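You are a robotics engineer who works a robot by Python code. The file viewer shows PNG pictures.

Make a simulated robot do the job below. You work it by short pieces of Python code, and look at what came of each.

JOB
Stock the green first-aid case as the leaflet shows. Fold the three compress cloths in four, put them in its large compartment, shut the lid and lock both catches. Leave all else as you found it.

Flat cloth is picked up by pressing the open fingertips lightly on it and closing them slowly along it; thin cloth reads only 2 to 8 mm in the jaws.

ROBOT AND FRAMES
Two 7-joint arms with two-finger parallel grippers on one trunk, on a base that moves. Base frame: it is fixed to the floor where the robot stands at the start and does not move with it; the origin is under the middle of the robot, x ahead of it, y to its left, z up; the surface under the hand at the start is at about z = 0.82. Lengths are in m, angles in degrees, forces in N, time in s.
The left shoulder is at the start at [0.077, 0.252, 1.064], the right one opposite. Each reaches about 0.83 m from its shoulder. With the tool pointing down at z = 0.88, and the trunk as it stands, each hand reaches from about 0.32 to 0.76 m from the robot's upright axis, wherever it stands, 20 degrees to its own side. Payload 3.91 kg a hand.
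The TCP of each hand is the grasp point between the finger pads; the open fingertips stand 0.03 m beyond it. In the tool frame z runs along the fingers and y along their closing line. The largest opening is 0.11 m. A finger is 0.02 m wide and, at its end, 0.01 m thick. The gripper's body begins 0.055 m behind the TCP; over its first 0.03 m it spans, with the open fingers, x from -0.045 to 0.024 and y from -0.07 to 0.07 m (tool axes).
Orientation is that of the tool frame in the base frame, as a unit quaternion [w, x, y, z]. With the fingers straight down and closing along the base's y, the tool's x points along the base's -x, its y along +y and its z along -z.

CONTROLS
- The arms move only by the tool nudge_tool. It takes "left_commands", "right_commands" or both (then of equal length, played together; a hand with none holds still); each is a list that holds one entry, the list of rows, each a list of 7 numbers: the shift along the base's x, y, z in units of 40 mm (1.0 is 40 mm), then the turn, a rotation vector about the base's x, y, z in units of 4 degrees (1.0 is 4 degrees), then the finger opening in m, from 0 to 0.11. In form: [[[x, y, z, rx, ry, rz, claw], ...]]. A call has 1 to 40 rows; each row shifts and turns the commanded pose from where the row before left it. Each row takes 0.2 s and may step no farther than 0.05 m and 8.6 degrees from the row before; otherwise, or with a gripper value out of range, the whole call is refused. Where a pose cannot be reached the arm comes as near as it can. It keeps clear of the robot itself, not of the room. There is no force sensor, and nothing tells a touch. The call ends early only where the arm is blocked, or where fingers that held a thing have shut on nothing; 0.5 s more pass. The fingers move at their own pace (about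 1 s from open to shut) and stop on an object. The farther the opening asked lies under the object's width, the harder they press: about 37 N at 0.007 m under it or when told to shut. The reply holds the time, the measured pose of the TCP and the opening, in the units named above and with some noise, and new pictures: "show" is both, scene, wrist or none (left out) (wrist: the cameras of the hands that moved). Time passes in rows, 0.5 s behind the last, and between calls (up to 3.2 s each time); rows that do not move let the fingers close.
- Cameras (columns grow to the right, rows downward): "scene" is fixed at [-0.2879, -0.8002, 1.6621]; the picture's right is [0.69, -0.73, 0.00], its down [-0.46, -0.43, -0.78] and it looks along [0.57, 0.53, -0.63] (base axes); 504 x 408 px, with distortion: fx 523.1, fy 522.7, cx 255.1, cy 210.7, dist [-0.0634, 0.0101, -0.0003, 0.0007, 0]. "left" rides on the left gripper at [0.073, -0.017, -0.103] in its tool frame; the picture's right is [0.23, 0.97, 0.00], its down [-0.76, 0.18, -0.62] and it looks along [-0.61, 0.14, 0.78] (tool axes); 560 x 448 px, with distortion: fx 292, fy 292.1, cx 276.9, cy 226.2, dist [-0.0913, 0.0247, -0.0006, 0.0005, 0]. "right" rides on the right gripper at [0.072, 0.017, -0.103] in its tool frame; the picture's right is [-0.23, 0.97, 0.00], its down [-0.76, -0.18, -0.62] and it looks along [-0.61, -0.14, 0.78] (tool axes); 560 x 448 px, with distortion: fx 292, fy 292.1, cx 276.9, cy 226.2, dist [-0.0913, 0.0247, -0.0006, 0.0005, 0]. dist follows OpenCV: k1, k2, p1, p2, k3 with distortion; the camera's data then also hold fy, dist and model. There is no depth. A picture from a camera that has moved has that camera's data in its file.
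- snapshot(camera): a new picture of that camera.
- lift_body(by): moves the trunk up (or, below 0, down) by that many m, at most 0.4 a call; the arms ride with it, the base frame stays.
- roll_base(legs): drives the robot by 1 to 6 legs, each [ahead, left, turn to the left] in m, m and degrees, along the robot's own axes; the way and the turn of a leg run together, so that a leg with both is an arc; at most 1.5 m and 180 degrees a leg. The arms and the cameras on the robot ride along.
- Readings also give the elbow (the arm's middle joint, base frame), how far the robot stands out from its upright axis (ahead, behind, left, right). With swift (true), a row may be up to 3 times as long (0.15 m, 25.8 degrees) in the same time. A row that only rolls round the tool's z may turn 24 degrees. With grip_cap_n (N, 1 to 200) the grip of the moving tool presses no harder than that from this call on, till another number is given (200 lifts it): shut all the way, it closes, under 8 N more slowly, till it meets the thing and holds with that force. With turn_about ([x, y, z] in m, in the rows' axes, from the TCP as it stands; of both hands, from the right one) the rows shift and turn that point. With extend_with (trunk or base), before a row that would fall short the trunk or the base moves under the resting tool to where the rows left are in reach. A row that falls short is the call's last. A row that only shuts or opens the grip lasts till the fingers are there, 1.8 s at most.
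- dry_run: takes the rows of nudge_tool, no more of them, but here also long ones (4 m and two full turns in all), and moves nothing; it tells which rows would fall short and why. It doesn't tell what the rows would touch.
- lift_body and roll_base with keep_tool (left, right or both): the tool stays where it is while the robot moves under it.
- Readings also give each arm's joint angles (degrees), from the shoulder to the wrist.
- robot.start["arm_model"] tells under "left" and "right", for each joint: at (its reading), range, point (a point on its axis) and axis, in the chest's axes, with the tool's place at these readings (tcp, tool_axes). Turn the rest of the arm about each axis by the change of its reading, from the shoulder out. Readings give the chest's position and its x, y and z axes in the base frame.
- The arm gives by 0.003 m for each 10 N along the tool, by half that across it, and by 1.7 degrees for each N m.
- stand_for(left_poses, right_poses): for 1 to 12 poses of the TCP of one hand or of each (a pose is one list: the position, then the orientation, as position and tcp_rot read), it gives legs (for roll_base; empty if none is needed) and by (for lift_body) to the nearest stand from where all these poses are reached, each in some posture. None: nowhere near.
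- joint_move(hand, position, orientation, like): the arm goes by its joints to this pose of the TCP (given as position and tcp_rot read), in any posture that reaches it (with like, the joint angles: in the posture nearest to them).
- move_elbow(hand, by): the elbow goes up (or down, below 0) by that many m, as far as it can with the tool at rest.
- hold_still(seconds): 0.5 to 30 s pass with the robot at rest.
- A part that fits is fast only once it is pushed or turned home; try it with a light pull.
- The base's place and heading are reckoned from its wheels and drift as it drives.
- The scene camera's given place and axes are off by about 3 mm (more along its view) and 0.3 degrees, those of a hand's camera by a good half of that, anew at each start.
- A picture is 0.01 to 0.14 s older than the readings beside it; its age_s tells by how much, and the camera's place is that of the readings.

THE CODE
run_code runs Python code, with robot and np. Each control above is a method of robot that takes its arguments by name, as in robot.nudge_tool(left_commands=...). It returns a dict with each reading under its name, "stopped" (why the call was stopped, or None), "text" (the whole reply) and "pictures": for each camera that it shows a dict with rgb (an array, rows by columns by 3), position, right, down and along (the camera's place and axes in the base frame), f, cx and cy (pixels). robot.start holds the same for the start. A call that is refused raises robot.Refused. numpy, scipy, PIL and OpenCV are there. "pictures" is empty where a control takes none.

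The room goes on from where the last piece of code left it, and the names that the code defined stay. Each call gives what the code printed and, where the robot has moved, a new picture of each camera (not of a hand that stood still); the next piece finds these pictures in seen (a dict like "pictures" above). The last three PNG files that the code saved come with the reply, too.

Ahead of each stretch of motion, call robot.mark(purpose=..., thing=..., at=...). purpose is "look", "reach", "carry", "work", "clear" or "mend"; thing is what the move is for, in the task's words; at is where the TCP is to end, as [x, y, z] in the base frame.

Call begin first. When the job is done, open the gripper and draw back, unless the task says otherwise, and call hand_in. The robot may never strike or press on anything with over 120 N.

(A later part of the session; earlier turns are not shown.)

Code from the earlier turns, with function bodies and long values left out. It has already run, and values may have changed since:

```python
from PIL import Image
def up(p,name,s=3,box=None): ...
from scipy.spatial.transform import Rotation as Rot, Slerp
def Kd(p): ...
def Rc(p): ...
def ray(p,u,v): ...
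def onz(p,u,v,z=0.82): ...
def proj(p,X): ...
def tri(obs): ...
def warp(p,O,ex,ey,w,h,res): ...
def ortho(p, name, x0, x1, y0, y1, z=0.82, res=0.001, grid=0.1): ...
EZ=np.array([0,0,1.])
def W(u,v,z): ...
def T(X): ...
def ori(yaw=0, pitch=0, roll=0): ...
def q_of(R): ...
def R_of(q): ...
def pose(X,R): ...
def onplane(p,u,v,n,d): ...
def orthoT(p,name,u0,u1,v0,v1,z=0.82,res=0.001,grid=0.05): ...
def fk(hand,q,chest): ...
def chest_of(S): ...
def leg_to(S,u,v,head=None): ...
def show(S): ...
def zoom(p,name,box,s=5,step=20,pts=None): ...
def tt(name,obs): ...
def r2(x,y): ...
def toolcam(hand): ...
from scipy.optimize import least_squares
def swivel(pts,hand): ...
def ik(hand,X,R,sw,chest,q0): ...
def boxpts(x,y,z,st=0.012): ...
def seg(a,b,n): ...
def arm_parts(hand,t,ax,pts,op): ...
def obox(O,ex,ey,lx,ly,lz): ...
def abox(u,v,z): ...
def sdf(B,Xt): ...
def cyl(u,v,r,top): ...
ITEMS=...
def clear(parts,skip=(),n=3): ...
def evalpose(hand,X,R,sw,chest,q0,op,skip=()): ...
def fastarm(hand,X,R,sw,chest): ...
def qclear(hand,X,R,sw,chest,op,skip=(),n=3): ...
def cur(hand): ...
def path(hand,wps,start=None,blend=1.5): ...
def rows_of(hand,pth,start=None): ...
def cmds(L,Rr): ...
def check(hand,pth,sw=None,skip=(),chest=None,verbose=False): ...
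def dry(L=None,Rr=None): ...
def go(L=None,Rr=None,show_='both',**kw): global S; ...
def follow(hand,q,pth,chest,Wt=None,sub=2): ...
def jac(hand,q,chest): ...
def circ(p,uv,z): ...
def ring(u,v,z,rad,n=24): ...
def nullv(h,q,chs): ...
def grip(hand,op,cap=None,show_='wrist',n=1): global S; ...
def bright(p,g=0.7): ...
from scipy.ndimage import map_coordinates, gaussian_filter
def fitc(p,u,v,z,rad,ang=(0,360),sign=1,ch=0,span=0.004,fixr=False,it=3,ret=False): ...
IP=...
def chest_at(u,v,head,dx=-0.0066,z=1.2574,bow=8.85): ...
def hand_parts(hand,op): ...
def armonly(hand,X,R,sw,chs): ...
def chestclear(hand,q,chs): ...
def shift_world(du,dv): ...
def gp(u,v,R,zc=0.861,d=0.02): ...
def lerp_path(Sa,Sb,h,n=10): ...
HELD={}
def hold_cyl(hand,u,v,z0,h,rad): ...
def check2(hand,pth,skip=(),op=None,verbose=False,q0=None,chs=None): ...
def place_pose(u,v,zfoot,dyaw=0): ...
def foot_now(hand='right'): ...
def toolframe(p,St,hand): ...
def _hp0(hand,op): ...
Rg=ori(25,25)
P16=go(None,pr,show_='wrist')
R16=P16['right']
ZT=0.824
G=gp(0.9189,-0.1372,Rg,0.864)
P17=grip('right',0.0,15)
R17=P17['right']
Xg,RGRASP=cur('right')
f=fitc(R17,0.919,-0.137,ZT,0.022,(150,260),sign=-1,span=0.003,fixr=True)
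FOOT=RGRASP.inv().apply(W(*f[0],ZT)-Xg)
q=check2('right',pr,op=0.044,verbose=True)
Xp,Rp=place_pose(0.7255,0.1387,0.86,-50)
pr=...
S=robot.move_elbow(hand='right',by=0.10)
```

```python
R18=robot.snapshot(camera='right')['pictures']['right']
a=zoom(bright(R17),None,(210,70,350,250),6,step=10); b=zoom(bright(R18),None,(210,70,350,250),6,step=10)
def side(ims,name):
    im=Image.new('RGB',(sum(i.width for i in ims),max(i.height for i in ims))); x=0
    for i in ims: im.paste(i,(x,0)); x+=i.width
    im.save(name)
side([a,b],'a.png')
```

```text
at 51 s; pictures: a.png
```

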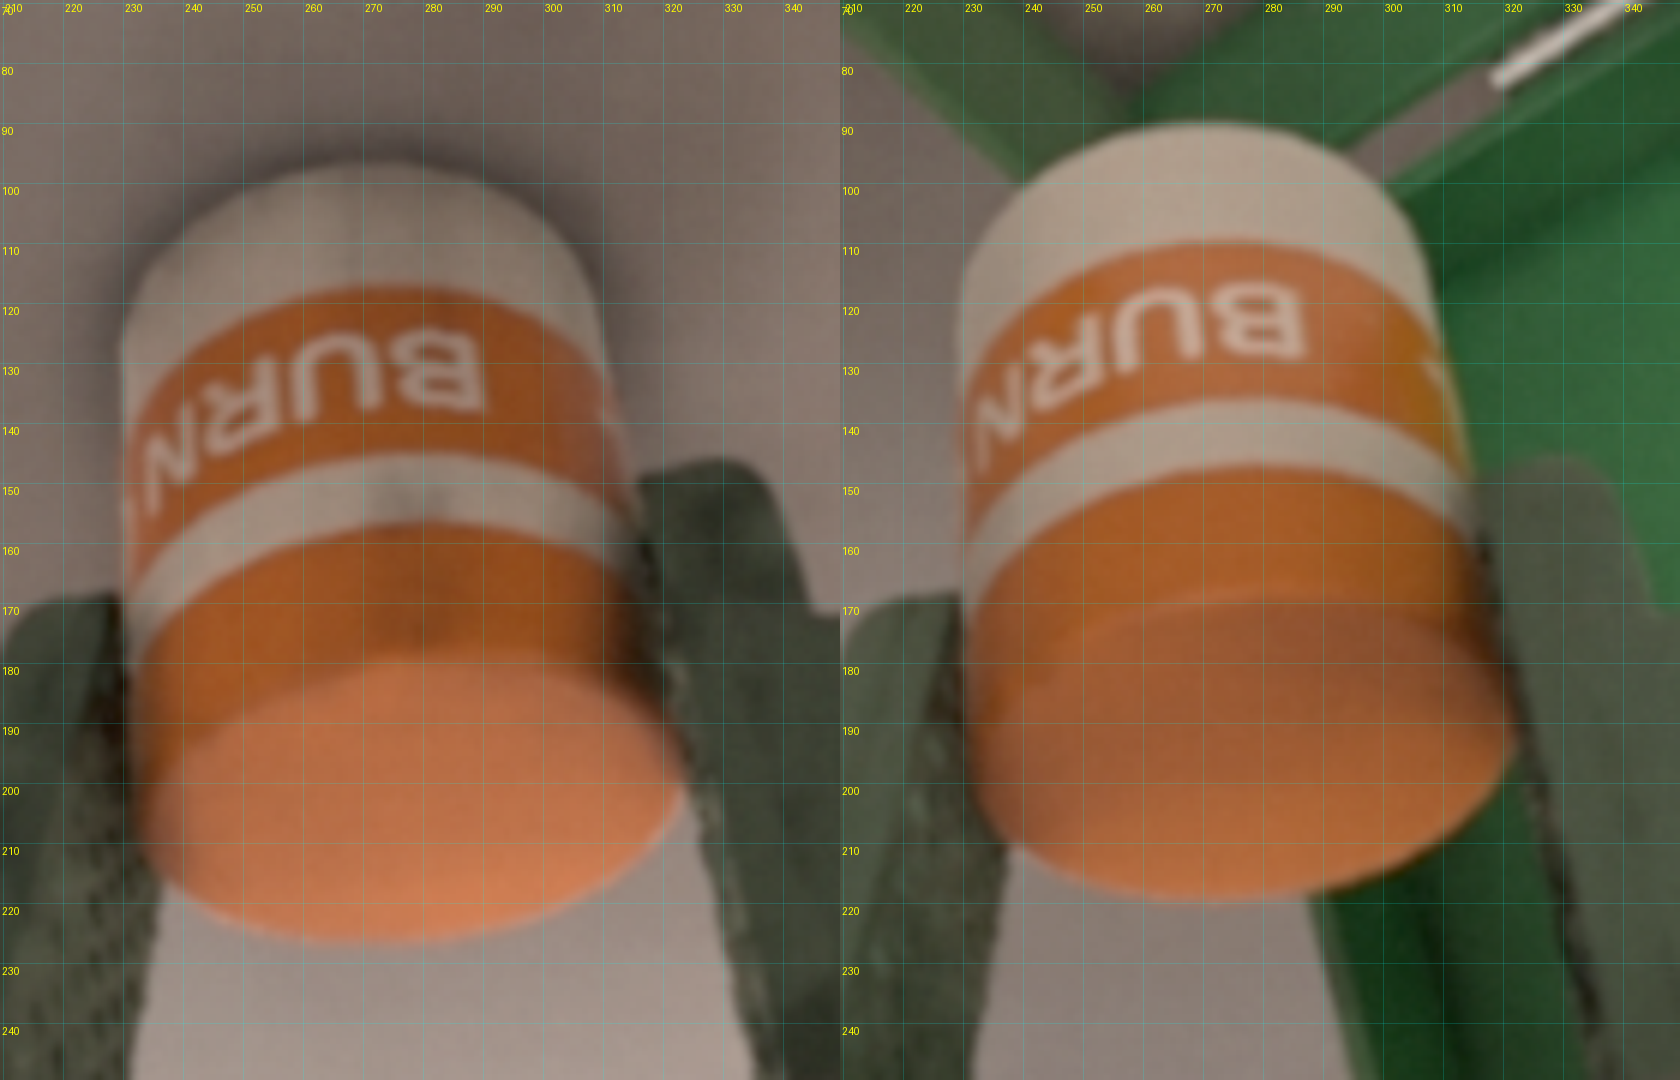

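```python
P19=grip('right',0.0,30); R19=P19['right']
def cylpts(F,a,h,rad,angs,cam):
    d=cam-F; e1=d-a*(d@a); e1/=np.linalg.norm(e1); e2=np.cross(a,e1); an=np.radians(angs)[:,None]
    return F+a*h+rad*(np.cos(an)*e1+np.sin(an)*e2)
def edges(p,uv,ch,sign,span):
    im=p['rgb'].astype(float); g=gaussian_filter(im@np.array(ch,float),0.6); tg=np.gradient(uv,axis=0); tg/=np.linalg.norm(tg,axis=1)[:,None]; n=np.c_[tg[:,1],-tg[:,0]]
    s=np.linspace(-span,span,int(span*10)+1); E=[]
    for x,nn in zip(uv,n):
        pts=x+s[:,None]*nn; gr=np.abs(np.gradient(map_coordinates(g,[pts[:,1],pts[:,0]],order=3,prefilter=False))); E.append(x+s[np.argmax(gr)]*nn)
    return np.array(E),n
def fitcyl(p,F,a,circles,spans=(6,3,2,2),free=(1,1,1,1,1),fith=False):
    cam=np.array(p['position']); x=np.zeros(5+len(circles)); fr=np.r_[free,[1 if fith else 0]*len(circles)]
    def model(x):
        x=x*fr; F2=F+x[:3]*1e-3; a2=Rot.from_rotvec(np.radians([x[3],x[4],0])).apply(a)
        return F2,a2,[proj(p,cylpts(F2,a2,h+x[5+i]*1e-3,rad,np.arange(*an,4),cam)) for i,(h,rad,an,ch) in enumerate(circles)]
    for sp in spans:
        Es=[edges(p,uv,c[3],0,sp) for uv,c in zip(model(x)[2],circles)]
        s=least_squares(lambda x:np.concatenate([((uv-E)*n).sum(1) for uv,(E,n) in zip(model(x)[2],Es)]+[x*0.01]),x,loss='cauchy',f_scale=0.4); x=s.x
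    F2,a2,uvs=model(x); return F2,a2,x*fr,float(np.median(np.abs(s.fun))),np.vstack(uvs)
F0=W(*f[0],ZT)
jc=[(0.0,0.022,(-60,61),[1,1,1]),(0.0135,0.022,(-55,56),[1,0,-2]),(0.030,0.022,(-55,56),[1,0,-2]),(0.036,0.0215,(-55,56),[1,0,-2]),(0.0495,0.0215,(115,246),[1,0,-2])]
F1,a1,x,e,uv=fitcyl(R17,F0,EZ,jc,free=(0,0,0,0,0),fith=True); print(x,e)
jc=[(c[0]+x[5+i]*1e-3,)+c[1:] for i,c in enumerate(jc)]
F1,a1,x,e,uv1=fitcyl(R17,F0,EZ,jc); print('ref',x,e)
X,R=cur('right'); Fp=X+R.apply(FOOT)-[0,0,0.003]
F2,a2,x,e,uv2=fitcyl(R19,Fp,EZ,jc,spans=(5,4,3,2,2)); print('now',T(F2),T(a2),x,e,'pred',T(Fp))
side([zoom(bright(R17),None,(210,70,350,250),5,step=10,pts=uv1),zoom(bright(R19),None,(210,70,350,250),5,step=10,pts=uv2)],'a.png')
```

```text
t 51.6 stopped None | base uv [ 0.371  -0.0143] head 26.7 out [0.46, 0.28, 0.63, 0.31] chest [ 0.3628 -0.0146  1.2571]
  left [0.5594 0.53   1.0798] ypr [26.1  0.1  0.1] open 0.0598 elb [0.252 0.552 1.279] [112.5, 70.9, -103.8, 107.9, -86.1, 87.9, -144.2]
  right [0.7157 0.1421 1.0205] ypr [-24.8  25.   -0.1] open 0.0422 elb [ 0.739 -0.046  1.384] [125.1, -5.4, -125.6, 104.8, -82.9, 71.1, -27.6]
[0.     0.     0.     0.     0.     0.0014 0.8252 1.9218 2.1403 0.4636] 0.020776666573943742
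ref [ 0.0496  0.0108 -0.0139  0.0862 -0.056   0.      0.      0.      0.      0.    ] 0.02080631722833696
now [0.7228 0.1381 0.9586] [-0.0122  0.0141  0.9998] [-1.1525  0.2735 -0.9527 -0.9885 -0.4031  0.      0.      0.      0.      0.    ] 0.18901106868446346 pred [0.7239 0.1382 0.9595]
at 52 s; pictures: scene, a.png
```

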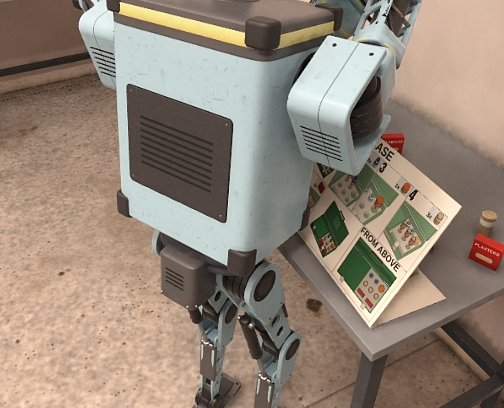

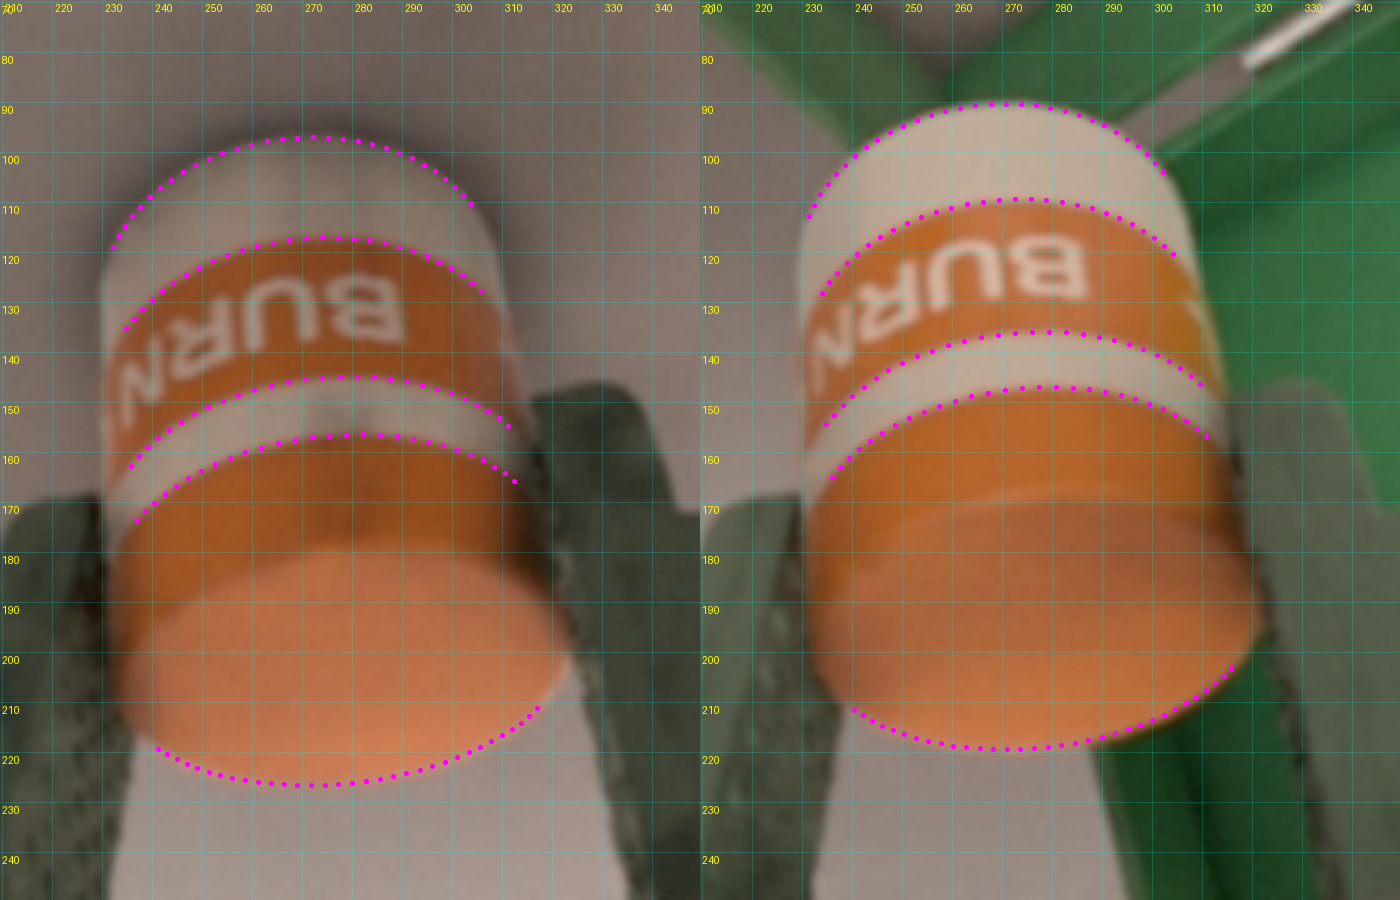

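```python
X,R=cur('right'); FOOT=R.inv().apply(F2-X); hold_cyl('right',*T(F2),0.05,0.022)
Xp,Rp=place_pose(0.7255,0.1387,0.857,-47)
pr=path('right',[(Xp+[0,0,0.04],Rp,0,0.03),(Xp,Rp,0,0.018)])
q=check2('right',pr,op=0.044,skip=('wallR','blueB','wallB'))
check2('right',path('right',[(Xp-[0,0,0.026],Rp,0)],start=(Xp,Rp)),op=0.05,q0=q,skip=('wallR','blueB','wallB'))
P20=go(None,pr,show_='wrist'); R20=P20['right']; X,R=cur('right')
F2,a2,x,e,uv2=fitcyl(R20,X+R.apply(FOOT),EZ,jc[1:],spans=(3,2,2)); print('now',T(F2),T(a2),x,e)
for z in(0.847,0.849,0.851): print(z,'jar',fitc(R20,0.7255,0.1387,z,0.0231,(105,210),fixr=True,span=0.002),'mR',fitc(R20,0.6606,0.1365,z,0.0181))
zoom(bright(R20),'a.png',(200,50,380,250),5,step=10)
```

```text
right rows 6 end sw 45 limit margins [ 46.  13.  12.  39.  70.  45. 145.] min clear [((0.032, 'fing', 'lid'), 5), ((0.033, 'fing', 'lid'), 4), ((0.034, 'held', 'lid'), 3)]
right rows 3 end sw 45 limit margins [ 57.  11.  10.  45.  68.  51. 149.] min clear [((0.029, 'fing', 'lid'), 0), ((0.031, 'fing', 'lid'), 1), ((0.033, 'held', 'lid'), 1)]
right err mm [-0.8  0.4 -0.3] deg 0.42 sw 36.8
t 53.2 stopped None | base uv [ 0.371  -0.0143] head 26.7 out [0.46, 0.28, 0.63, 0.31] chest [ 0.3628 -0.0145  1.2571]
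  left [0.5593 0.5301 1.0799] ypr [26.1  0.1  0.1] open 0.0598 elb [0.252 0.552 1.279] [112.5, 70.9, -103.8, 107.9, -86.1, 87.9, -144.2]
  right [0.7174 0.1425 0.9187] ypr [-22.3  25.   -0. ] open 0.0422 elb [ 0.759 -0.032  1.292] [108.8, -6.4, -129.4, 99.3, -98.2, 71.0, -24.2]
now [0.7251 0.1385 0.8565] [-0.0121  0.0148  0.9998] [ 0.2636 -0.4676 -0.2528 -1.0224 -0.3865  0.      0.      0.      0.    ] 0.011857149835915567
0.847 jar (array([0.7269, 0.1383]), 0.0231, 0.08, 27) mR (array([0.6614, 0.1363]), 0.0185, 0.11, 60)
0.849 jar (array([0.7257, 0.1391]), 0.0231, 0.07, 27) mR (array([0.6608, 0.1372]), 0.0182, 0.11, 60)
0.851 jar (array([0.7245, 0.1399]), 0.0231, 0.07, 27) mR (array([0.6602, 0.1381]), 0.0179, 0.11, 60)
at 53 s; pictures: scene, right, a.png
```

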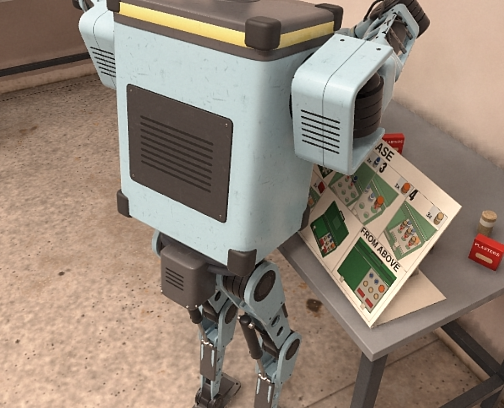

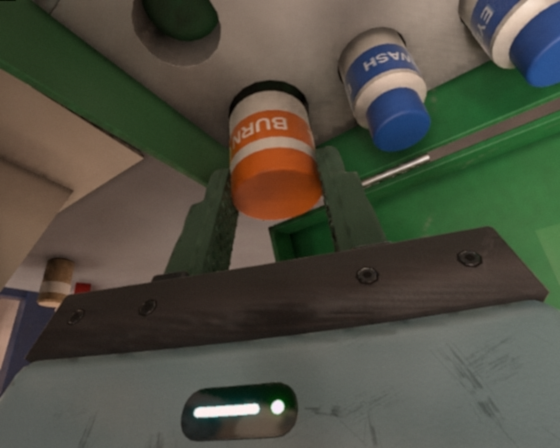

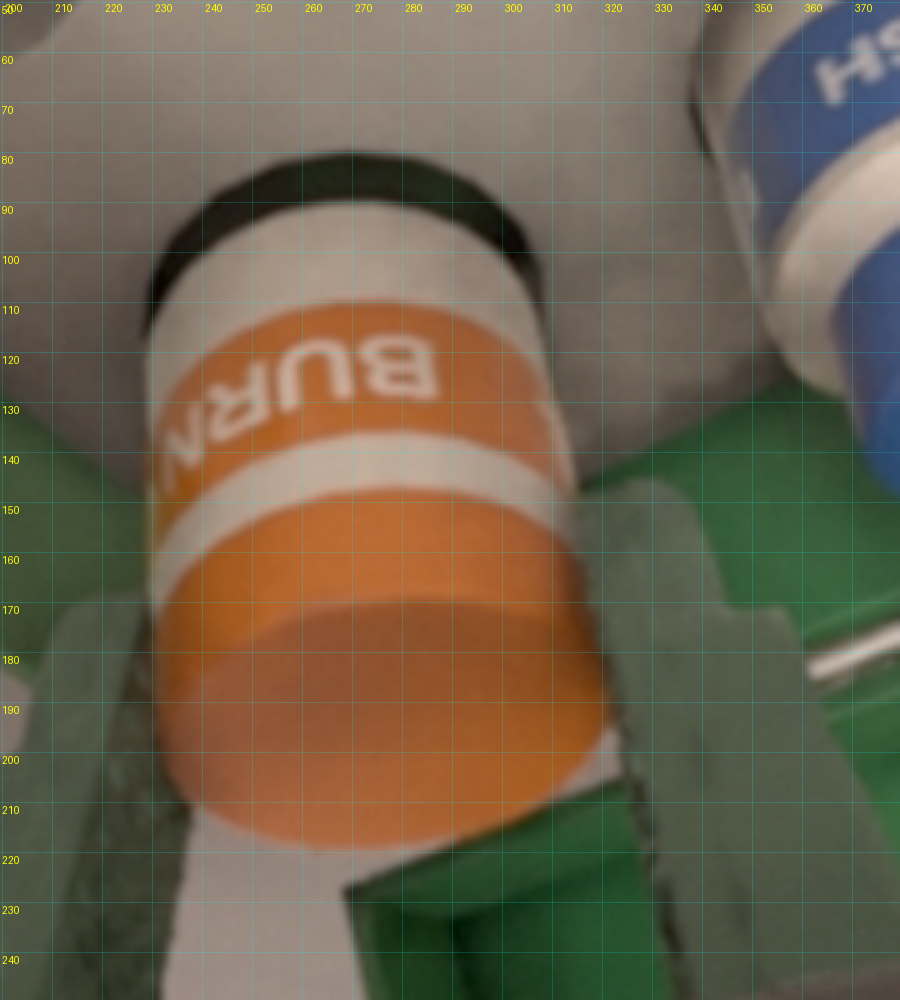

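```python
X,R=cur('right'); Xp=X+W(0.0006,0.0006,0.8305-0.8565)
pr=path('right',[(Xp+[0,0,0.02],R,0,0.006),(Xp,R,0,0.008)],blend=1)
check2('right',pr,op=0.048,skip=('wallR','blueB','wallB'))
P21=go(None,pr,show_='wrist')
zoom(bright(P21['right']),'a.png',(180,50,440,250),5,step=10)
```

```text
right rows 5 end sw 37 limit margins [ 62.  15.  15.  45.  64.  44. 148.] min clear [((0.03, 'fing', 'lid'), 1), ((0.031, 'fing', 'lid'), 0), ((0.031, 'fing', 'lid'), 2)]
right err mm [ 0.3 -0.4  0.4] deg 0.16 sw 32.6
t 54.6 stopped None | base uv [ 0.371  -0.0143] head 26.7 out [0.46, 0.28, 0.63, 0.31] chest [ 0.3625 -0.015   1.2574]
  left [0.5594 0.5299 1.0798] ypr [26.1  0.1  0.1] open 0.0598 elb [0.252 0.552 1.28 ] [112.4, 70.8, -103.9, 107.8, -86.2, 87.8, -144.2]
  right [0.7183 0.1427 0.8931] ypr [-22.3  24.9   0. ] open 0.0422 elb [ 0.763 -0.035  1.261] [103.1, -5.6, -128.9, 96.4, -102.7, 72.6, -24.5]
at 55 s; pictures: scene, right, a.png
```

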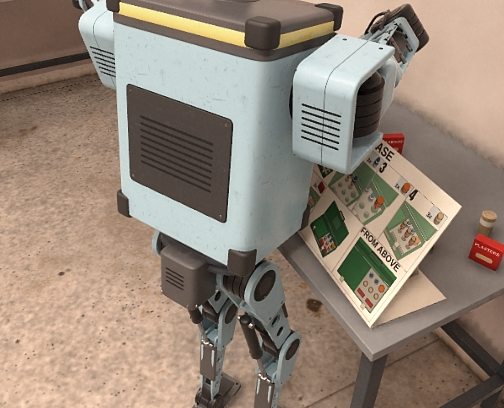

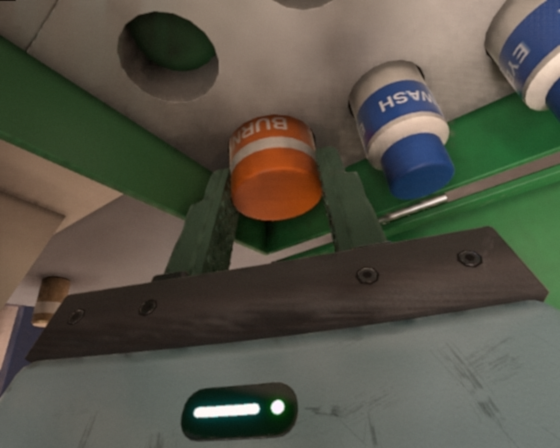

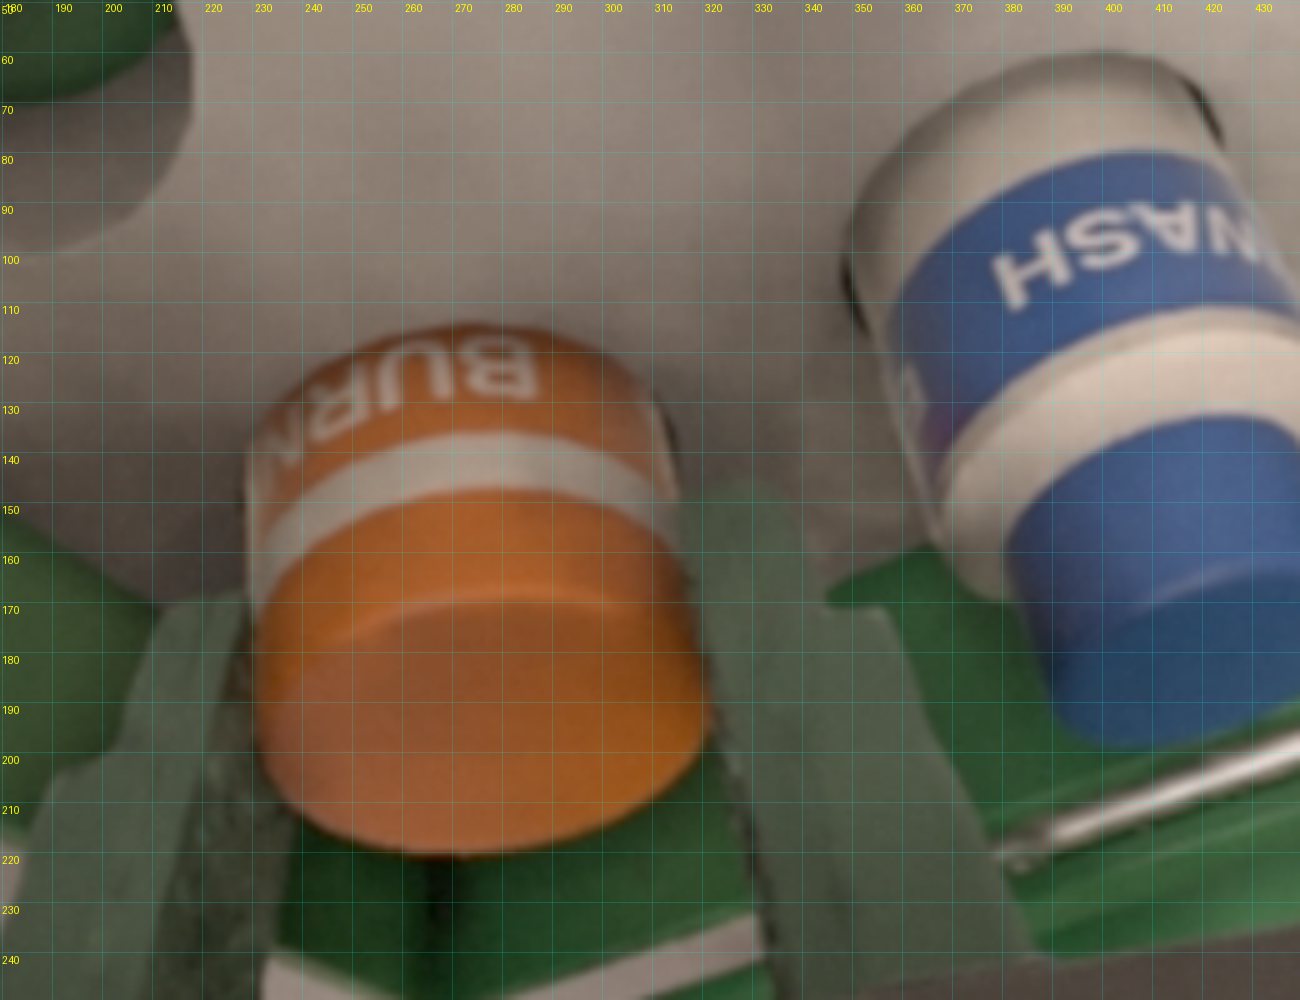

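```python
robot.mark(purpose="clear",thing="orange jar",at=(Xp+[0,0,0.08]).tolist())
grip('right',0.049,show_='none'); HELD.clear()
ITEMS['jar']=cyl(0.7255,0.1387,0.022,0.878)
IP['roll3']=(1.069,-0.369)
Rg=ori(-5,28); G=gp(*IP['roll3'],Rg,0.866)
X,R=cur('right')
pr=path('right',[(X+[0,0,0.045],R,0.049,0.02),(W(0.712,0.14,1.05),R,0.05),(W(0.74,0.07,1.105),ori(-15,25),0.055),(W(0.85,-0.07,1.10),ori(-8,26),0.055),(G+W(-0.03,0.02,0.12),Rg,0.055),(G+W(0,0,0.07),Rg,0.055,0.03)])
q=check2('right',pr,skip=('blueB','jar','wallR','wallB'))
check2('right',path('right',[(G,Rg,0.055)],start=pr[-1][:2]),q0=q,op=0.055,skip=('roll3',),verbose=True); dry(None,pr)
robot.mark(purpose="reach",thing="first bandage roll",at=G.tolist())
P22=go(None,pr,show_='wrist'); R22=P22['right']
print('foot',fitc(R22,*IP['roll3'],ZT,0.017,(120,230),ch=[1,0,-1],sign=-1,span=0.005))
for z in(0.878,0.881,0.884): print('top',z,fitc(R22,*IP['roll3'],z,0.017,(-90,90),ch=[1,0,-1],sign=0,span=0.005))
zoom(R22,'a.png',(200,0,360,160),6,step=10)
```

```text
t 55.2 stopped None | base uv [ 0.3711 -0.0143] head 26.7 out [0.46, 0.28, 0.63, 0.31] chest [ 0.3626 -0.0147  1.2574]
  left [0.5594 0.5302 1.0796] ypr [26.1  0.   0.1] open 0.0598 elb [0.252 0.552 1.28 ] [112.4, 70.8, -103.9, 107.8, -86.2, 87.8, -144.2]
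  right [0.7185 0.1431 0.8929] ypr [-22.3  24.8   0.1] open 0.0491 elb [ 0.763 -0.035  1.261] [103.1, -5.6, -128.9, 96.4, -102.8, 72.5, -24.5]
right rows 25 end sw 29 limit margins [33. 18.  0. 14. 47. 33. 45.] min clear [((0.029, 'shell', 'leaf'), 0), ((0.03, 'fing', 'lid'), 1), ((0.035, 'fing', 'lid'), 2)]
0 [ 1.06  -0.368  0.945] sw 31 [ 122.   74. -147.   84. -106.   37. -126.] (0.093, 'fing', 'table') None
1 [ 1.06  -0.368  0.919] sw 36 [ 117.   72. -147.   82. -106.   32. -123.] (0.067, 'fing', 'table') None
2 [ 1.06  -0.368  0.893] sw 40 [ 112.   69. -147.   79. -107.   28. -120.] (0.042, 'fing', 'table') None
3 [ 1.06  -0.368  0.884] sw 42 [ 110.   68. -147.   78. -107.   26. -119.] (0.032, 'fing', 'table') None
right rows 4 end sw 42 limit margins [48. 73. -0. 60. 57. 78. 46.] min clear [((0.032, 'fing', 'table'), 3), ((0.042, 'fing', 'table'), 2), ((0.067, 'fing', 'table'), 1)]
every row is in reach
right err mm [-0.  -0.5 -0.2] deg 0.27 sw 21.3
t 60.7 stopped None | base uv [ 0.371  -0.0143] head 26.7 out [0.49, 0.28, 0.63, 0.68] chest [ 0.363  -0.0146  1.2567]
  left [0.5593 0.5299 1.0798] ypr [26.1  0.1  0.1] open 0.0598 elb [0.252 0.552 1.279] [112.7, 71.0, -103.7, 108.0, -86.1, 87.9, -144.2]
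  right [ 1.0596 -0.3687  0.9535] ypr [-5.1 27.9 -0.2] open 0.0552 elb [ 0.718 -0.479  1.251] [108.8, 78.9, -125.5, 85.1, -109.3, 43.9, -129.5]
foot (array([ 1.0712, -0.3697]), 0.0167, 0.05, 28)
top 0.878 (array([ 1.0728, -0.3702]), 0.0171, 0.1, 45)
top 0.881 (array([ 1.07  , -0.3695]), 0.0167, 0.1, 45)
top 0.884 (array([ 1.0672, -0.3689]), 0.0163, 0.1, 45)
at 61 s; pictures: scene, right, a.png
```

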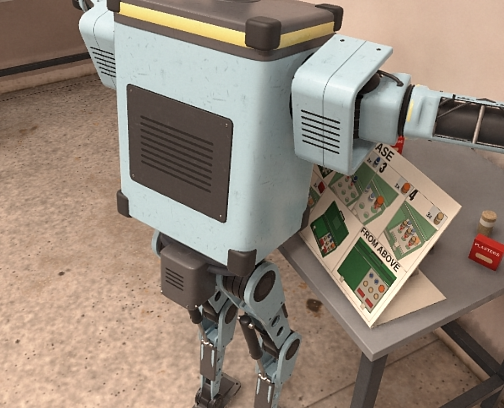

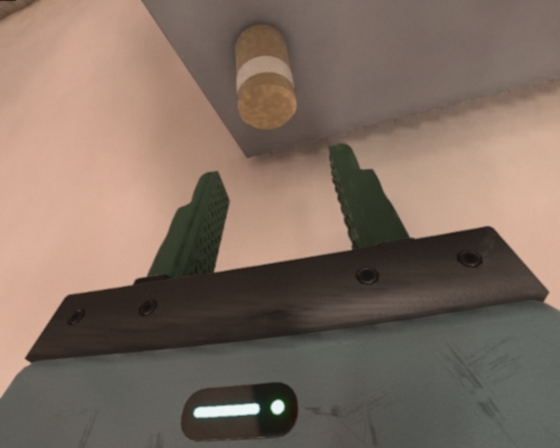

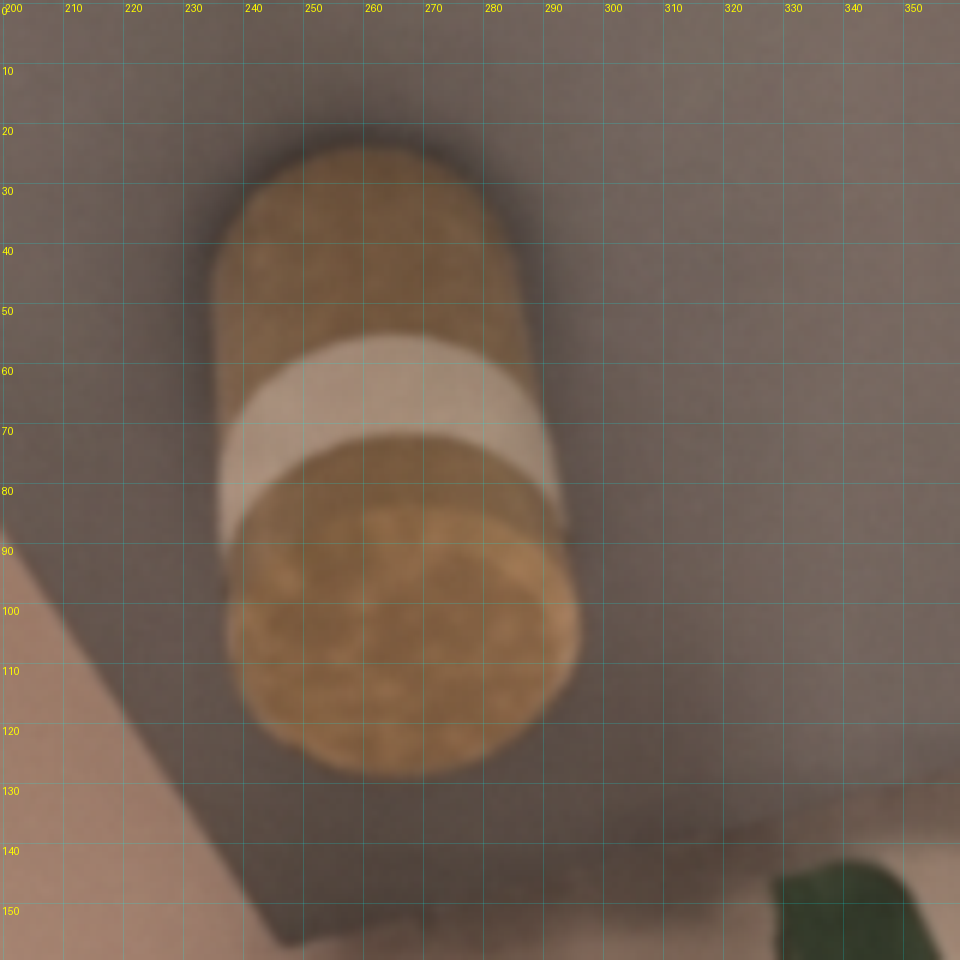

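```python
G=gp(1.0715,-0.3697,Rg,0.865)
go(None,path('right',[(G+[0,0,0.035],Rg,0.055,0.03),(G,Rg,0.055,0.02)]),show_='none'); P23=grip('right',0.0,25); R23=P23['right']; Xg,RGRASP=cur('right')
for z in (0.822,0.824,0.826): print(z,fitc(R23,1.0715,-0.3697,z,0.017,(120,230),ch=[1,0,-1],sign=-1,span=0.003),fitc(R23,1.0715,-0.3697,z,0.017,(120,230),ch=[1,0,-1],sign=-1,span=0.003,fixr=True),fitc(R22,1.0715,-0.3697,z,0.017,(120,230),ch=[1,0,-1],sign=-1,span=0.003,fixr=True))
f=fitc(R23,1.0715,-0.3697,ZT,0.017,(120,230),ch=[1,0,-1],sign=-1,span=0.003,fixr=True); F0=W(*f[0],ZT)
rc=[(0.0,0.017,(-60,61),[1,0.5,-1]),(0.031,0.0172,(-55,56),[0,0,1]),(0.045,0.0172,(-55,56),[0,0,1]),(0.056,0.017,(115,246),[0,0,1])]
F1,a1,x,e,uv=fitcyl(R23,F0,EZ,rc,free=(0,0,0,0,0),fith=True); print(x,e)
rc=[(c[0]+x[5+i]*1e-3,)+c[1:] for i,c in enumerate(rc)]
zoom(bright(R23),'a.png',(210,70,350,250),5,step=10,pts=uv)
FOOT=RGRASP.inv().apply(F0-Xg); del ITEMS['roll3']; hold_cyl('right',*f[0],ZT,0.056,0.017)
Xp,Rp=place_pose(0.6607,0.137,0.858,-50)
pr=path('right',[(Xg+[0,0,0.05],Rg,0,0.025),(W(0.96,-0.22,1.06),ori(-8,28),0),(W(0.81,-0.03,1.105),ori(-20,28),0),(W(0.735,0.075,1.11),ori(-35,28),0),(W(0.675,0.14,1.06),ori(-50,28),0),(Xp+[0,0,0.05],Rp,0,0.035),(Xp,Rp,0,0.02)])
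q=check2('right',pr,op=0.034,verbose=True)
check2('right',path('right',[(Xp-[0,0,0.027],Rp,0)],start=(Xp,Rp)),op=0.04,q0=q,verbose=True,skip=('wallR','jar'))
```

```text
right err mm [0.1 0.3 0.1] deg 0.32 sw 29.4
t 62.1 stopped None | base uv [ 0.371  -0.0143] head 26.7 out [0.49, 0.28, 0.63, 0.68] chest [ 0.3628 -0.0146  1.257 ]
  left [0.5595 0.5299 1.0797] ypr [26.1  0.1  0.1] open 0.0598 elb [0.252 0.552 1.279] [112.5, 70.9, -103.8, 107.9, -86.1, 87.9, -144.2]
  right [ 1.0622 -0.3685  0.8828] ypr [-4.7 27.9 -0. ] open 0.0552 elb [ 0.738 -0.456  1.227] [93.1, 73.2, -120.7, 77.3, -110.6, 33.7, -126.0]
t 63.5 stopped None | base uv [ 0.371  -0.0143] head 26.7 out [0.48, 0.28, 0.63, 0.68] chest [ 0.3629 -0.0147  1.257 ]
  left [0.5595 0.5299 1.0796] ypr [26.1  0.1  0.1] open 0.0598 elb [0.252 0.552 1.279] [112.5, 70.9, -103.8, 107.9, -86.1, 87.9, -144.2]
  right [ 1.0619 -0.3689  0.8826] ypr [-4.9 28.1  0.3] open 0.0328 elb [ 0.737 -0.458  1.227] [93.0, 73.4, -120.7, 77.4, -110.7, 33.3, -125.9]
0.822 (array([ 1.0734, -0.3703]), 0.0171, 0.06, 28) (array([ 1.0733, -0.3703]), 0.017, 0.06, 28) (array([ 1.0726, -0.37  ]), 0.017, 0.04, 28)
0.824 (array([ 1.0714, -0.3698]), 0.0168, 0.06, 28) (array([ 1.0716, -0.3698]), 0.017, 0.06, 28) (array([ 1.0715, -0.3697]), 0.017, 0.07, 28)
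0.826 (array([ 1.0693, -0.3694]), 0.0165, 0.06, 28) (array([ 1.0698, -0.3694]), 0.017, 0.08, 28) (array([ 1.0704, -0.3694]), 0.017, 0.08, 28)
[0.     0.     0.     0.     0.     0.0589 0.5621 0.8055 0.4469] 0.19604508164802975
0 [ 1.062 -0.369  0.891] sw 28 [  94.   74. -120.   78. -111.   35. -126.] (0.039, 'fing', 'table') (0.106, 'held', 'wall')
1 [ 1.062 -0.369  0.913] sw 25 [  97.   76. -119.   81. -111.   38. -128.] (0.061, 'fing', 'table') (0.106, 'held', 'wall')
2 [ 1.057 -0.362  0.936] sw 21 [ 100.   78. -118.   85. -112.   43. -127.] (0.085, 'fing', 'table') (0.111, 'held', 'wall')
3 [ 1.041 -0.339  0.959] sw 17 [ 103.   80. -117.   92. -116.   49. -122.] (0.107, 'fing', 'table') (0.112, 'held', 'roll2')
4 [ 1.023 -0.312  0.981] sw 14 [ 106.   81. -116.  100. -119.   56. -117.] (0.119, 'fing', 'roll2') (0.095, 'held', 'roll2')
5 [ 1.005 -0.286  1.003] sw 11 [ 108.   81. -114.  106. -120.   62. -112.] (0.118, 'fing', 'roll2') (0.09, 'held', 'roll2')
6 [ 0.987 -0.26   1.026] sw 9 [ 110.   81. -113.  111. -120.   68. -108.] (0.126, 'fing', 'roll2') (0.097, 'held', 'roll2')
7 [ 0.969 -0.234  1.048] sw 7 [ 112.   79. -111.  116. -119.   73. -103.] (0.135, 'upper', 'leaf') (0.113, 'held', 'roll2')
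8 [ 0.949 -0.206  1.063] sw 6 [ 113.   76. -110.  121. -119.   78.  -96.] (0.137, 'cam', 'leaf') (0.129, 'held', 'roll2')
9 [ 0.925 -0.176  1.07 ] sw 7 [ 113.   72. -110.  124. -118.   83.  -88.] (0.118, 'cam', 'leaf') (0.146, 'held', 'roll2')
10 [ 0.902 -0.146  1.077] sw 7 [ 114.   67. -109.  127. -116.   87.  -79.] (0.101, 'cam', 'leaf') (0.167, 'held', 'roll2')
11 [ 0.878 -0.116  1.085] sw 8 [ 114.   61. -107.  129. -114.   91.  -71.] (0.088, 'cam', 'leaf') (0.17, 'held', 'leafstrut')
12 [ 0.854 -0.086  1.092] sw 9 [ 114.   55. -106.  130. -111.   95.  -62.] (0.081, 'cam', 'leaf') (0.149, 'held', 'leafstrut')
13 [ 0.831 -0.056  1.099] sw 10 [ 114.   48. -104.  130. -107.   98.  -54.] (0.077, 'cam', 'leaf') (0.132, 'held', 'leafstrut')
14 [ 0.808 -0.026  1.104] sw 11 [ 113.   40. -102.  129. -103.  101.  -46.] (0.074, 'cam', 'leaf') (0.11, 'held', 'lid')
15 [0.785 0.005 1.107] sw 12 [ 113.   32. -101.  126.  -99.  103.  -38.] (0.07, 'fing', 'lid') (0.082, 'held', 'lid')
16 [0.762 0.037 1.108] sw 12 [112.  25. -99. 121. -95. 105. -30.] (0.056, 'fing', 'lid') (0.064, 'held', 'lid')
17 [0.74  0.068 1.108] sw 12 [111.  17. -98. 116. -92. 107. -23.] (0.045, 'fing', 'leaf') (0.052, 'held', 'leaf')
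18 [0.717 0.095 1.095] sw 12 [109.  10. -98. 111. -90. 107. -15.] (0.042, 'fing', 'leaf') (0.053, 'held', 'leaf')
19 [0.694 0.119 1.076] sw 12 [107.   4. -99. 105. -88. 107.  -8.] (0.054, 'fing', 'leaf') (0.066, 'held', 'leaf')
20 [0.676 0.138 1.053] sw 11 [ 104.   -1. -101.  100.  -88.  107.   -3.] (0.07, 'fing', 'leaf') (0.082, 'held', 'leaf')
21 [0.667 0.142 1.021] sw 11 [ 101.   -3. -103.   98.  -90.  105.   -1.] (0.075, 'fing', 'leaf') (0.083, 'held', 'wallR')
22 [0.66  0.144 0.988] sw 10 [  98.   -4. -106.   97.  -92.  103.    2.] (0.072, 'shell', 'leaf') (0.052, 'held', 'wallR')
23 [0.656 0.145 0.961] sw 10 [  95.   -5. -108.   94.  -94.  101.    3.] (0.054, 'fing', 'wallR') (0.029, 'held', 'wallR')
24 [0.655 0.145 0.941] sw 10 [  93.   -6. -110.   93.  -96.   99.    2.] (0.037, 'fing', 'wallR') (0.02, 'held', 'wallR')
25 [0.655 0.145 0.923] sw 10 [  91.   -6. -111.   91.  -98.   98.    2.] (0.023, 'fing', 'wallR') (0.02, 'held', 'wallR')
26 [0.655 0.145 0.917] sw 10 [  91.   -7. -112.   91.  -98.   97.    2.] (0.017, 'fing', 'wallR') (0.02, 'held', 'wallR')
right rows 27 end sw 10 limit margins [56. 16. 27. 14. 44.  8. 44.] min clear [((0.017, 'fing', 'wallR'), 26), ((0.023, 'fing', 'wallR'), 25), ((0.037, 'fing', 'wallR'), 24)]
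0 [0.655 0.145 0.91 ] sw 10 [  90.   -7. -113.   90.  -99.   97.    2.] (0.032, 'fore', 'leaf') (0.056, 'held', 'blueB')
1 [0.655 0.145 0.897] sw 10 [  89.   -7. -114.   89. -100.   96.    1.] (0.024, 'fore', 'leaf') (0.056, 'held', 'blueB')
2 [0.655 0.145 0.89 ] sw 10 [  88.   -8. -114.   88. -100.   95.    1.] (0.019, 'fore', 'leaf') (0.056, 'held', 'blueB')
right rows 3 end sw 10 limit margins [ 80.  15.  33.  54.  64.  18. 170.] min clear [((0.019, 'fore', 'leaf'), 2), ((0.024, 'fore', 'leaf'), 1), ((0.032, 'fore', 'leaf'), 0)]
at 64 s; pictures: scene, right, a.png
```

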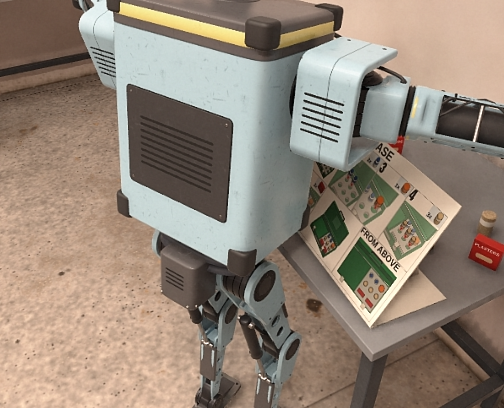

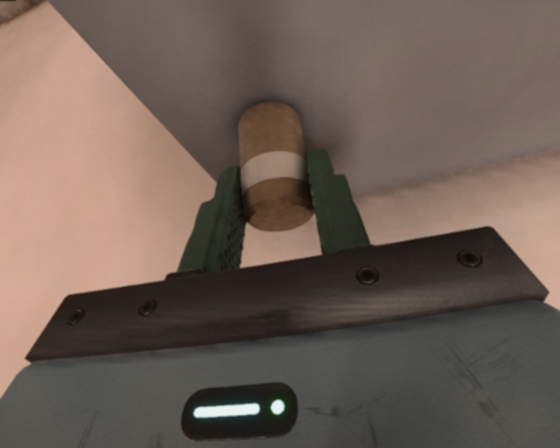

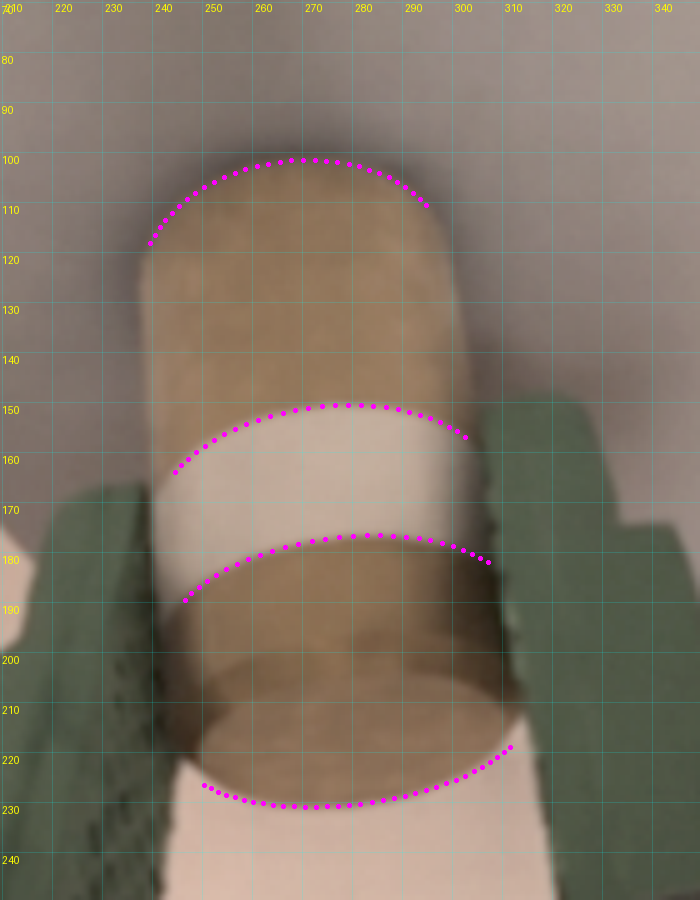

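```python
robot.mark(purpose="carry",thing="first bandage roll",at=(Xp-[0,0,0.027]).tolist())
dry(None,pr)
P24=go(None,pr,show_='wrist'); R24=P24['right']; X,R=cur('right')
F2,a2,x,e,uv2=fitcyl(R24,X+R.apply(FOOT),EZ,rc,spans=(4,3,2,2)); print('now',T(F2),T(a2),x,e)
for z in(0.847,0.849,0.851): print(z,'mR',fitc(R24,0.6607,0.137,z,0.0181,(75,180),fixr=True,span=0.002),'mM',fitc(R24,0.660,0.197,z,0.0181))
zoom(bright(R24),'a.png',(200,50,380,250),5,step=10,pts=uv2)
```

```text
every row is in reach
right err mm [ 0.1 -0.4 -0.2] deg 0.43 sw 19.9
t 69.2 stopped None | base uv [ 0.371  -0.0143] head 26.7 out [0.46, 0.28, 0.63, 0.32] chest [ 0.3629 -0.0147  1.2571]
  left [0.5596 0.53   1.0796] ypr [26.1  0.1  0.1] open 0.0598 elb [0.252 0.552 1.279] [112.5, 70.9, -103.8, 107.9, -86.1, 87.8, -144.2]
  right [0.6553 0.1447 0.9164] ypr [-54.5  27.8   0.2] open 0.0328 elb [ 0.747 -0.015  1.229] [97.0, -9.3, -118.3, 91.1, -91.5, 89.9, 2.4]
now [0.6603 0.137  0.858 ] [ 0.0019 -0.0065  1.    ] [-0.2708  0.2717  0.2821  0.3882 -0.0132  0.      0.      0.      0.    ] 0.01025062918522514
0.847 mR (array([0.6624, 0.1349]), 0.0181, 0.04, 27) mM (array([0.6624, 0.1966]), 0.0187, 0.07, 50)
0.849 mR (array([0.6616, 0.1364]), 0.0181, 0.04, 27) mM (array([0.6615, 0.1973]), 0.0184, 0.07, 50)
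0.851 mR (array([0.6609, 0.1378]), 0.0181, 0.04, 27) mM (array([0.6606, 0.1981]), 0.0181, 0.07, 50)
at 69 s; pictures: scene, right, a.png
```

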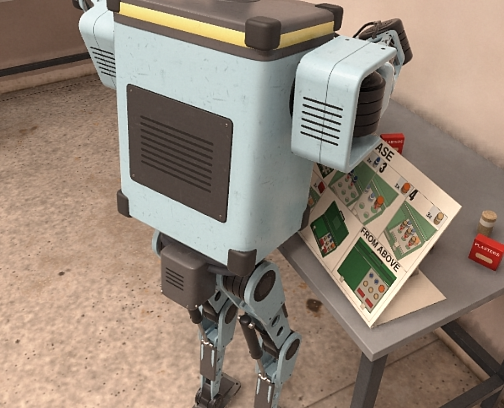

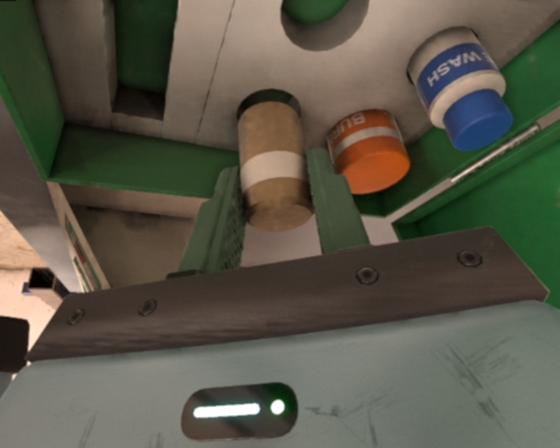

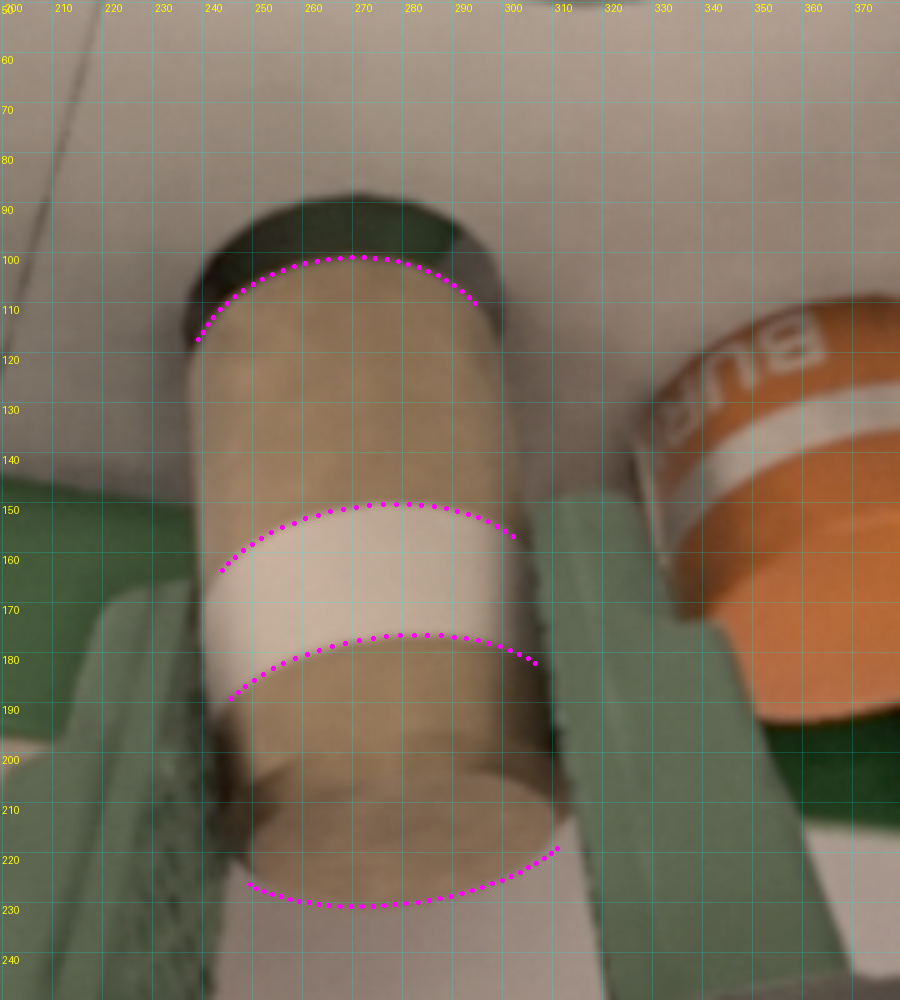

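```python
def insert(du,dv,dz,op,skip):
    global Xp
    X,R=cur('right'); Xp=X+W(du,dv,dz)
    pr=path('right',[(Xp+[0,0,0.02],R,0,0.006),(Xp,R,0,0.008)],blend=1)
    check2('right',pr,op=op,skip=skip)
    return go(None,pr,show_='wrist')
P25=insert(0.0009,0.0002,0.8312-0.858,0.04,('wallR','jar'))
zoom(bright(P25['right']),'a.png',(180,50,440,250),5,step=10)
```

```text
right rows 5 end sw 20 limit margins [ 73.  13.  26.  53.  70.  25. 170.] min clear [((0.034, 'shell', 'leaf'), 4), ((0.035, 'shell', 'leaf'), 3), ((0.037, 'fing', 'blueB'), 2)]
right err mm [0.4 0.1 0.5] deg 0.0 sw 19.8
t 70.5 stopped None | base uv [ 0.371  -0.0143] head 26.7 out [0.46, 0.28, 0.63, 0.32] chest [ 0.3628 -0.0148  1.2571]
  left [0.5595 0.5299 1.0796] ypr [26.1  0.1  0.1] open 0.0598 elb [0.252 0.552 1.279] [112.5, 70.9, -103.8, 107.9, -86.1, 87.8, -144.2]
  right [0.6565 0.145  0.8901] ypr [-54.5  27.8   0.2] open 0.0328 elb [ 0.742 -0.012  1.212] [94.1, -10.2, -120.5, 88.2, -93.6, 88.1, 1.8]
at 71 s; pictures: scene, right, a.png
```

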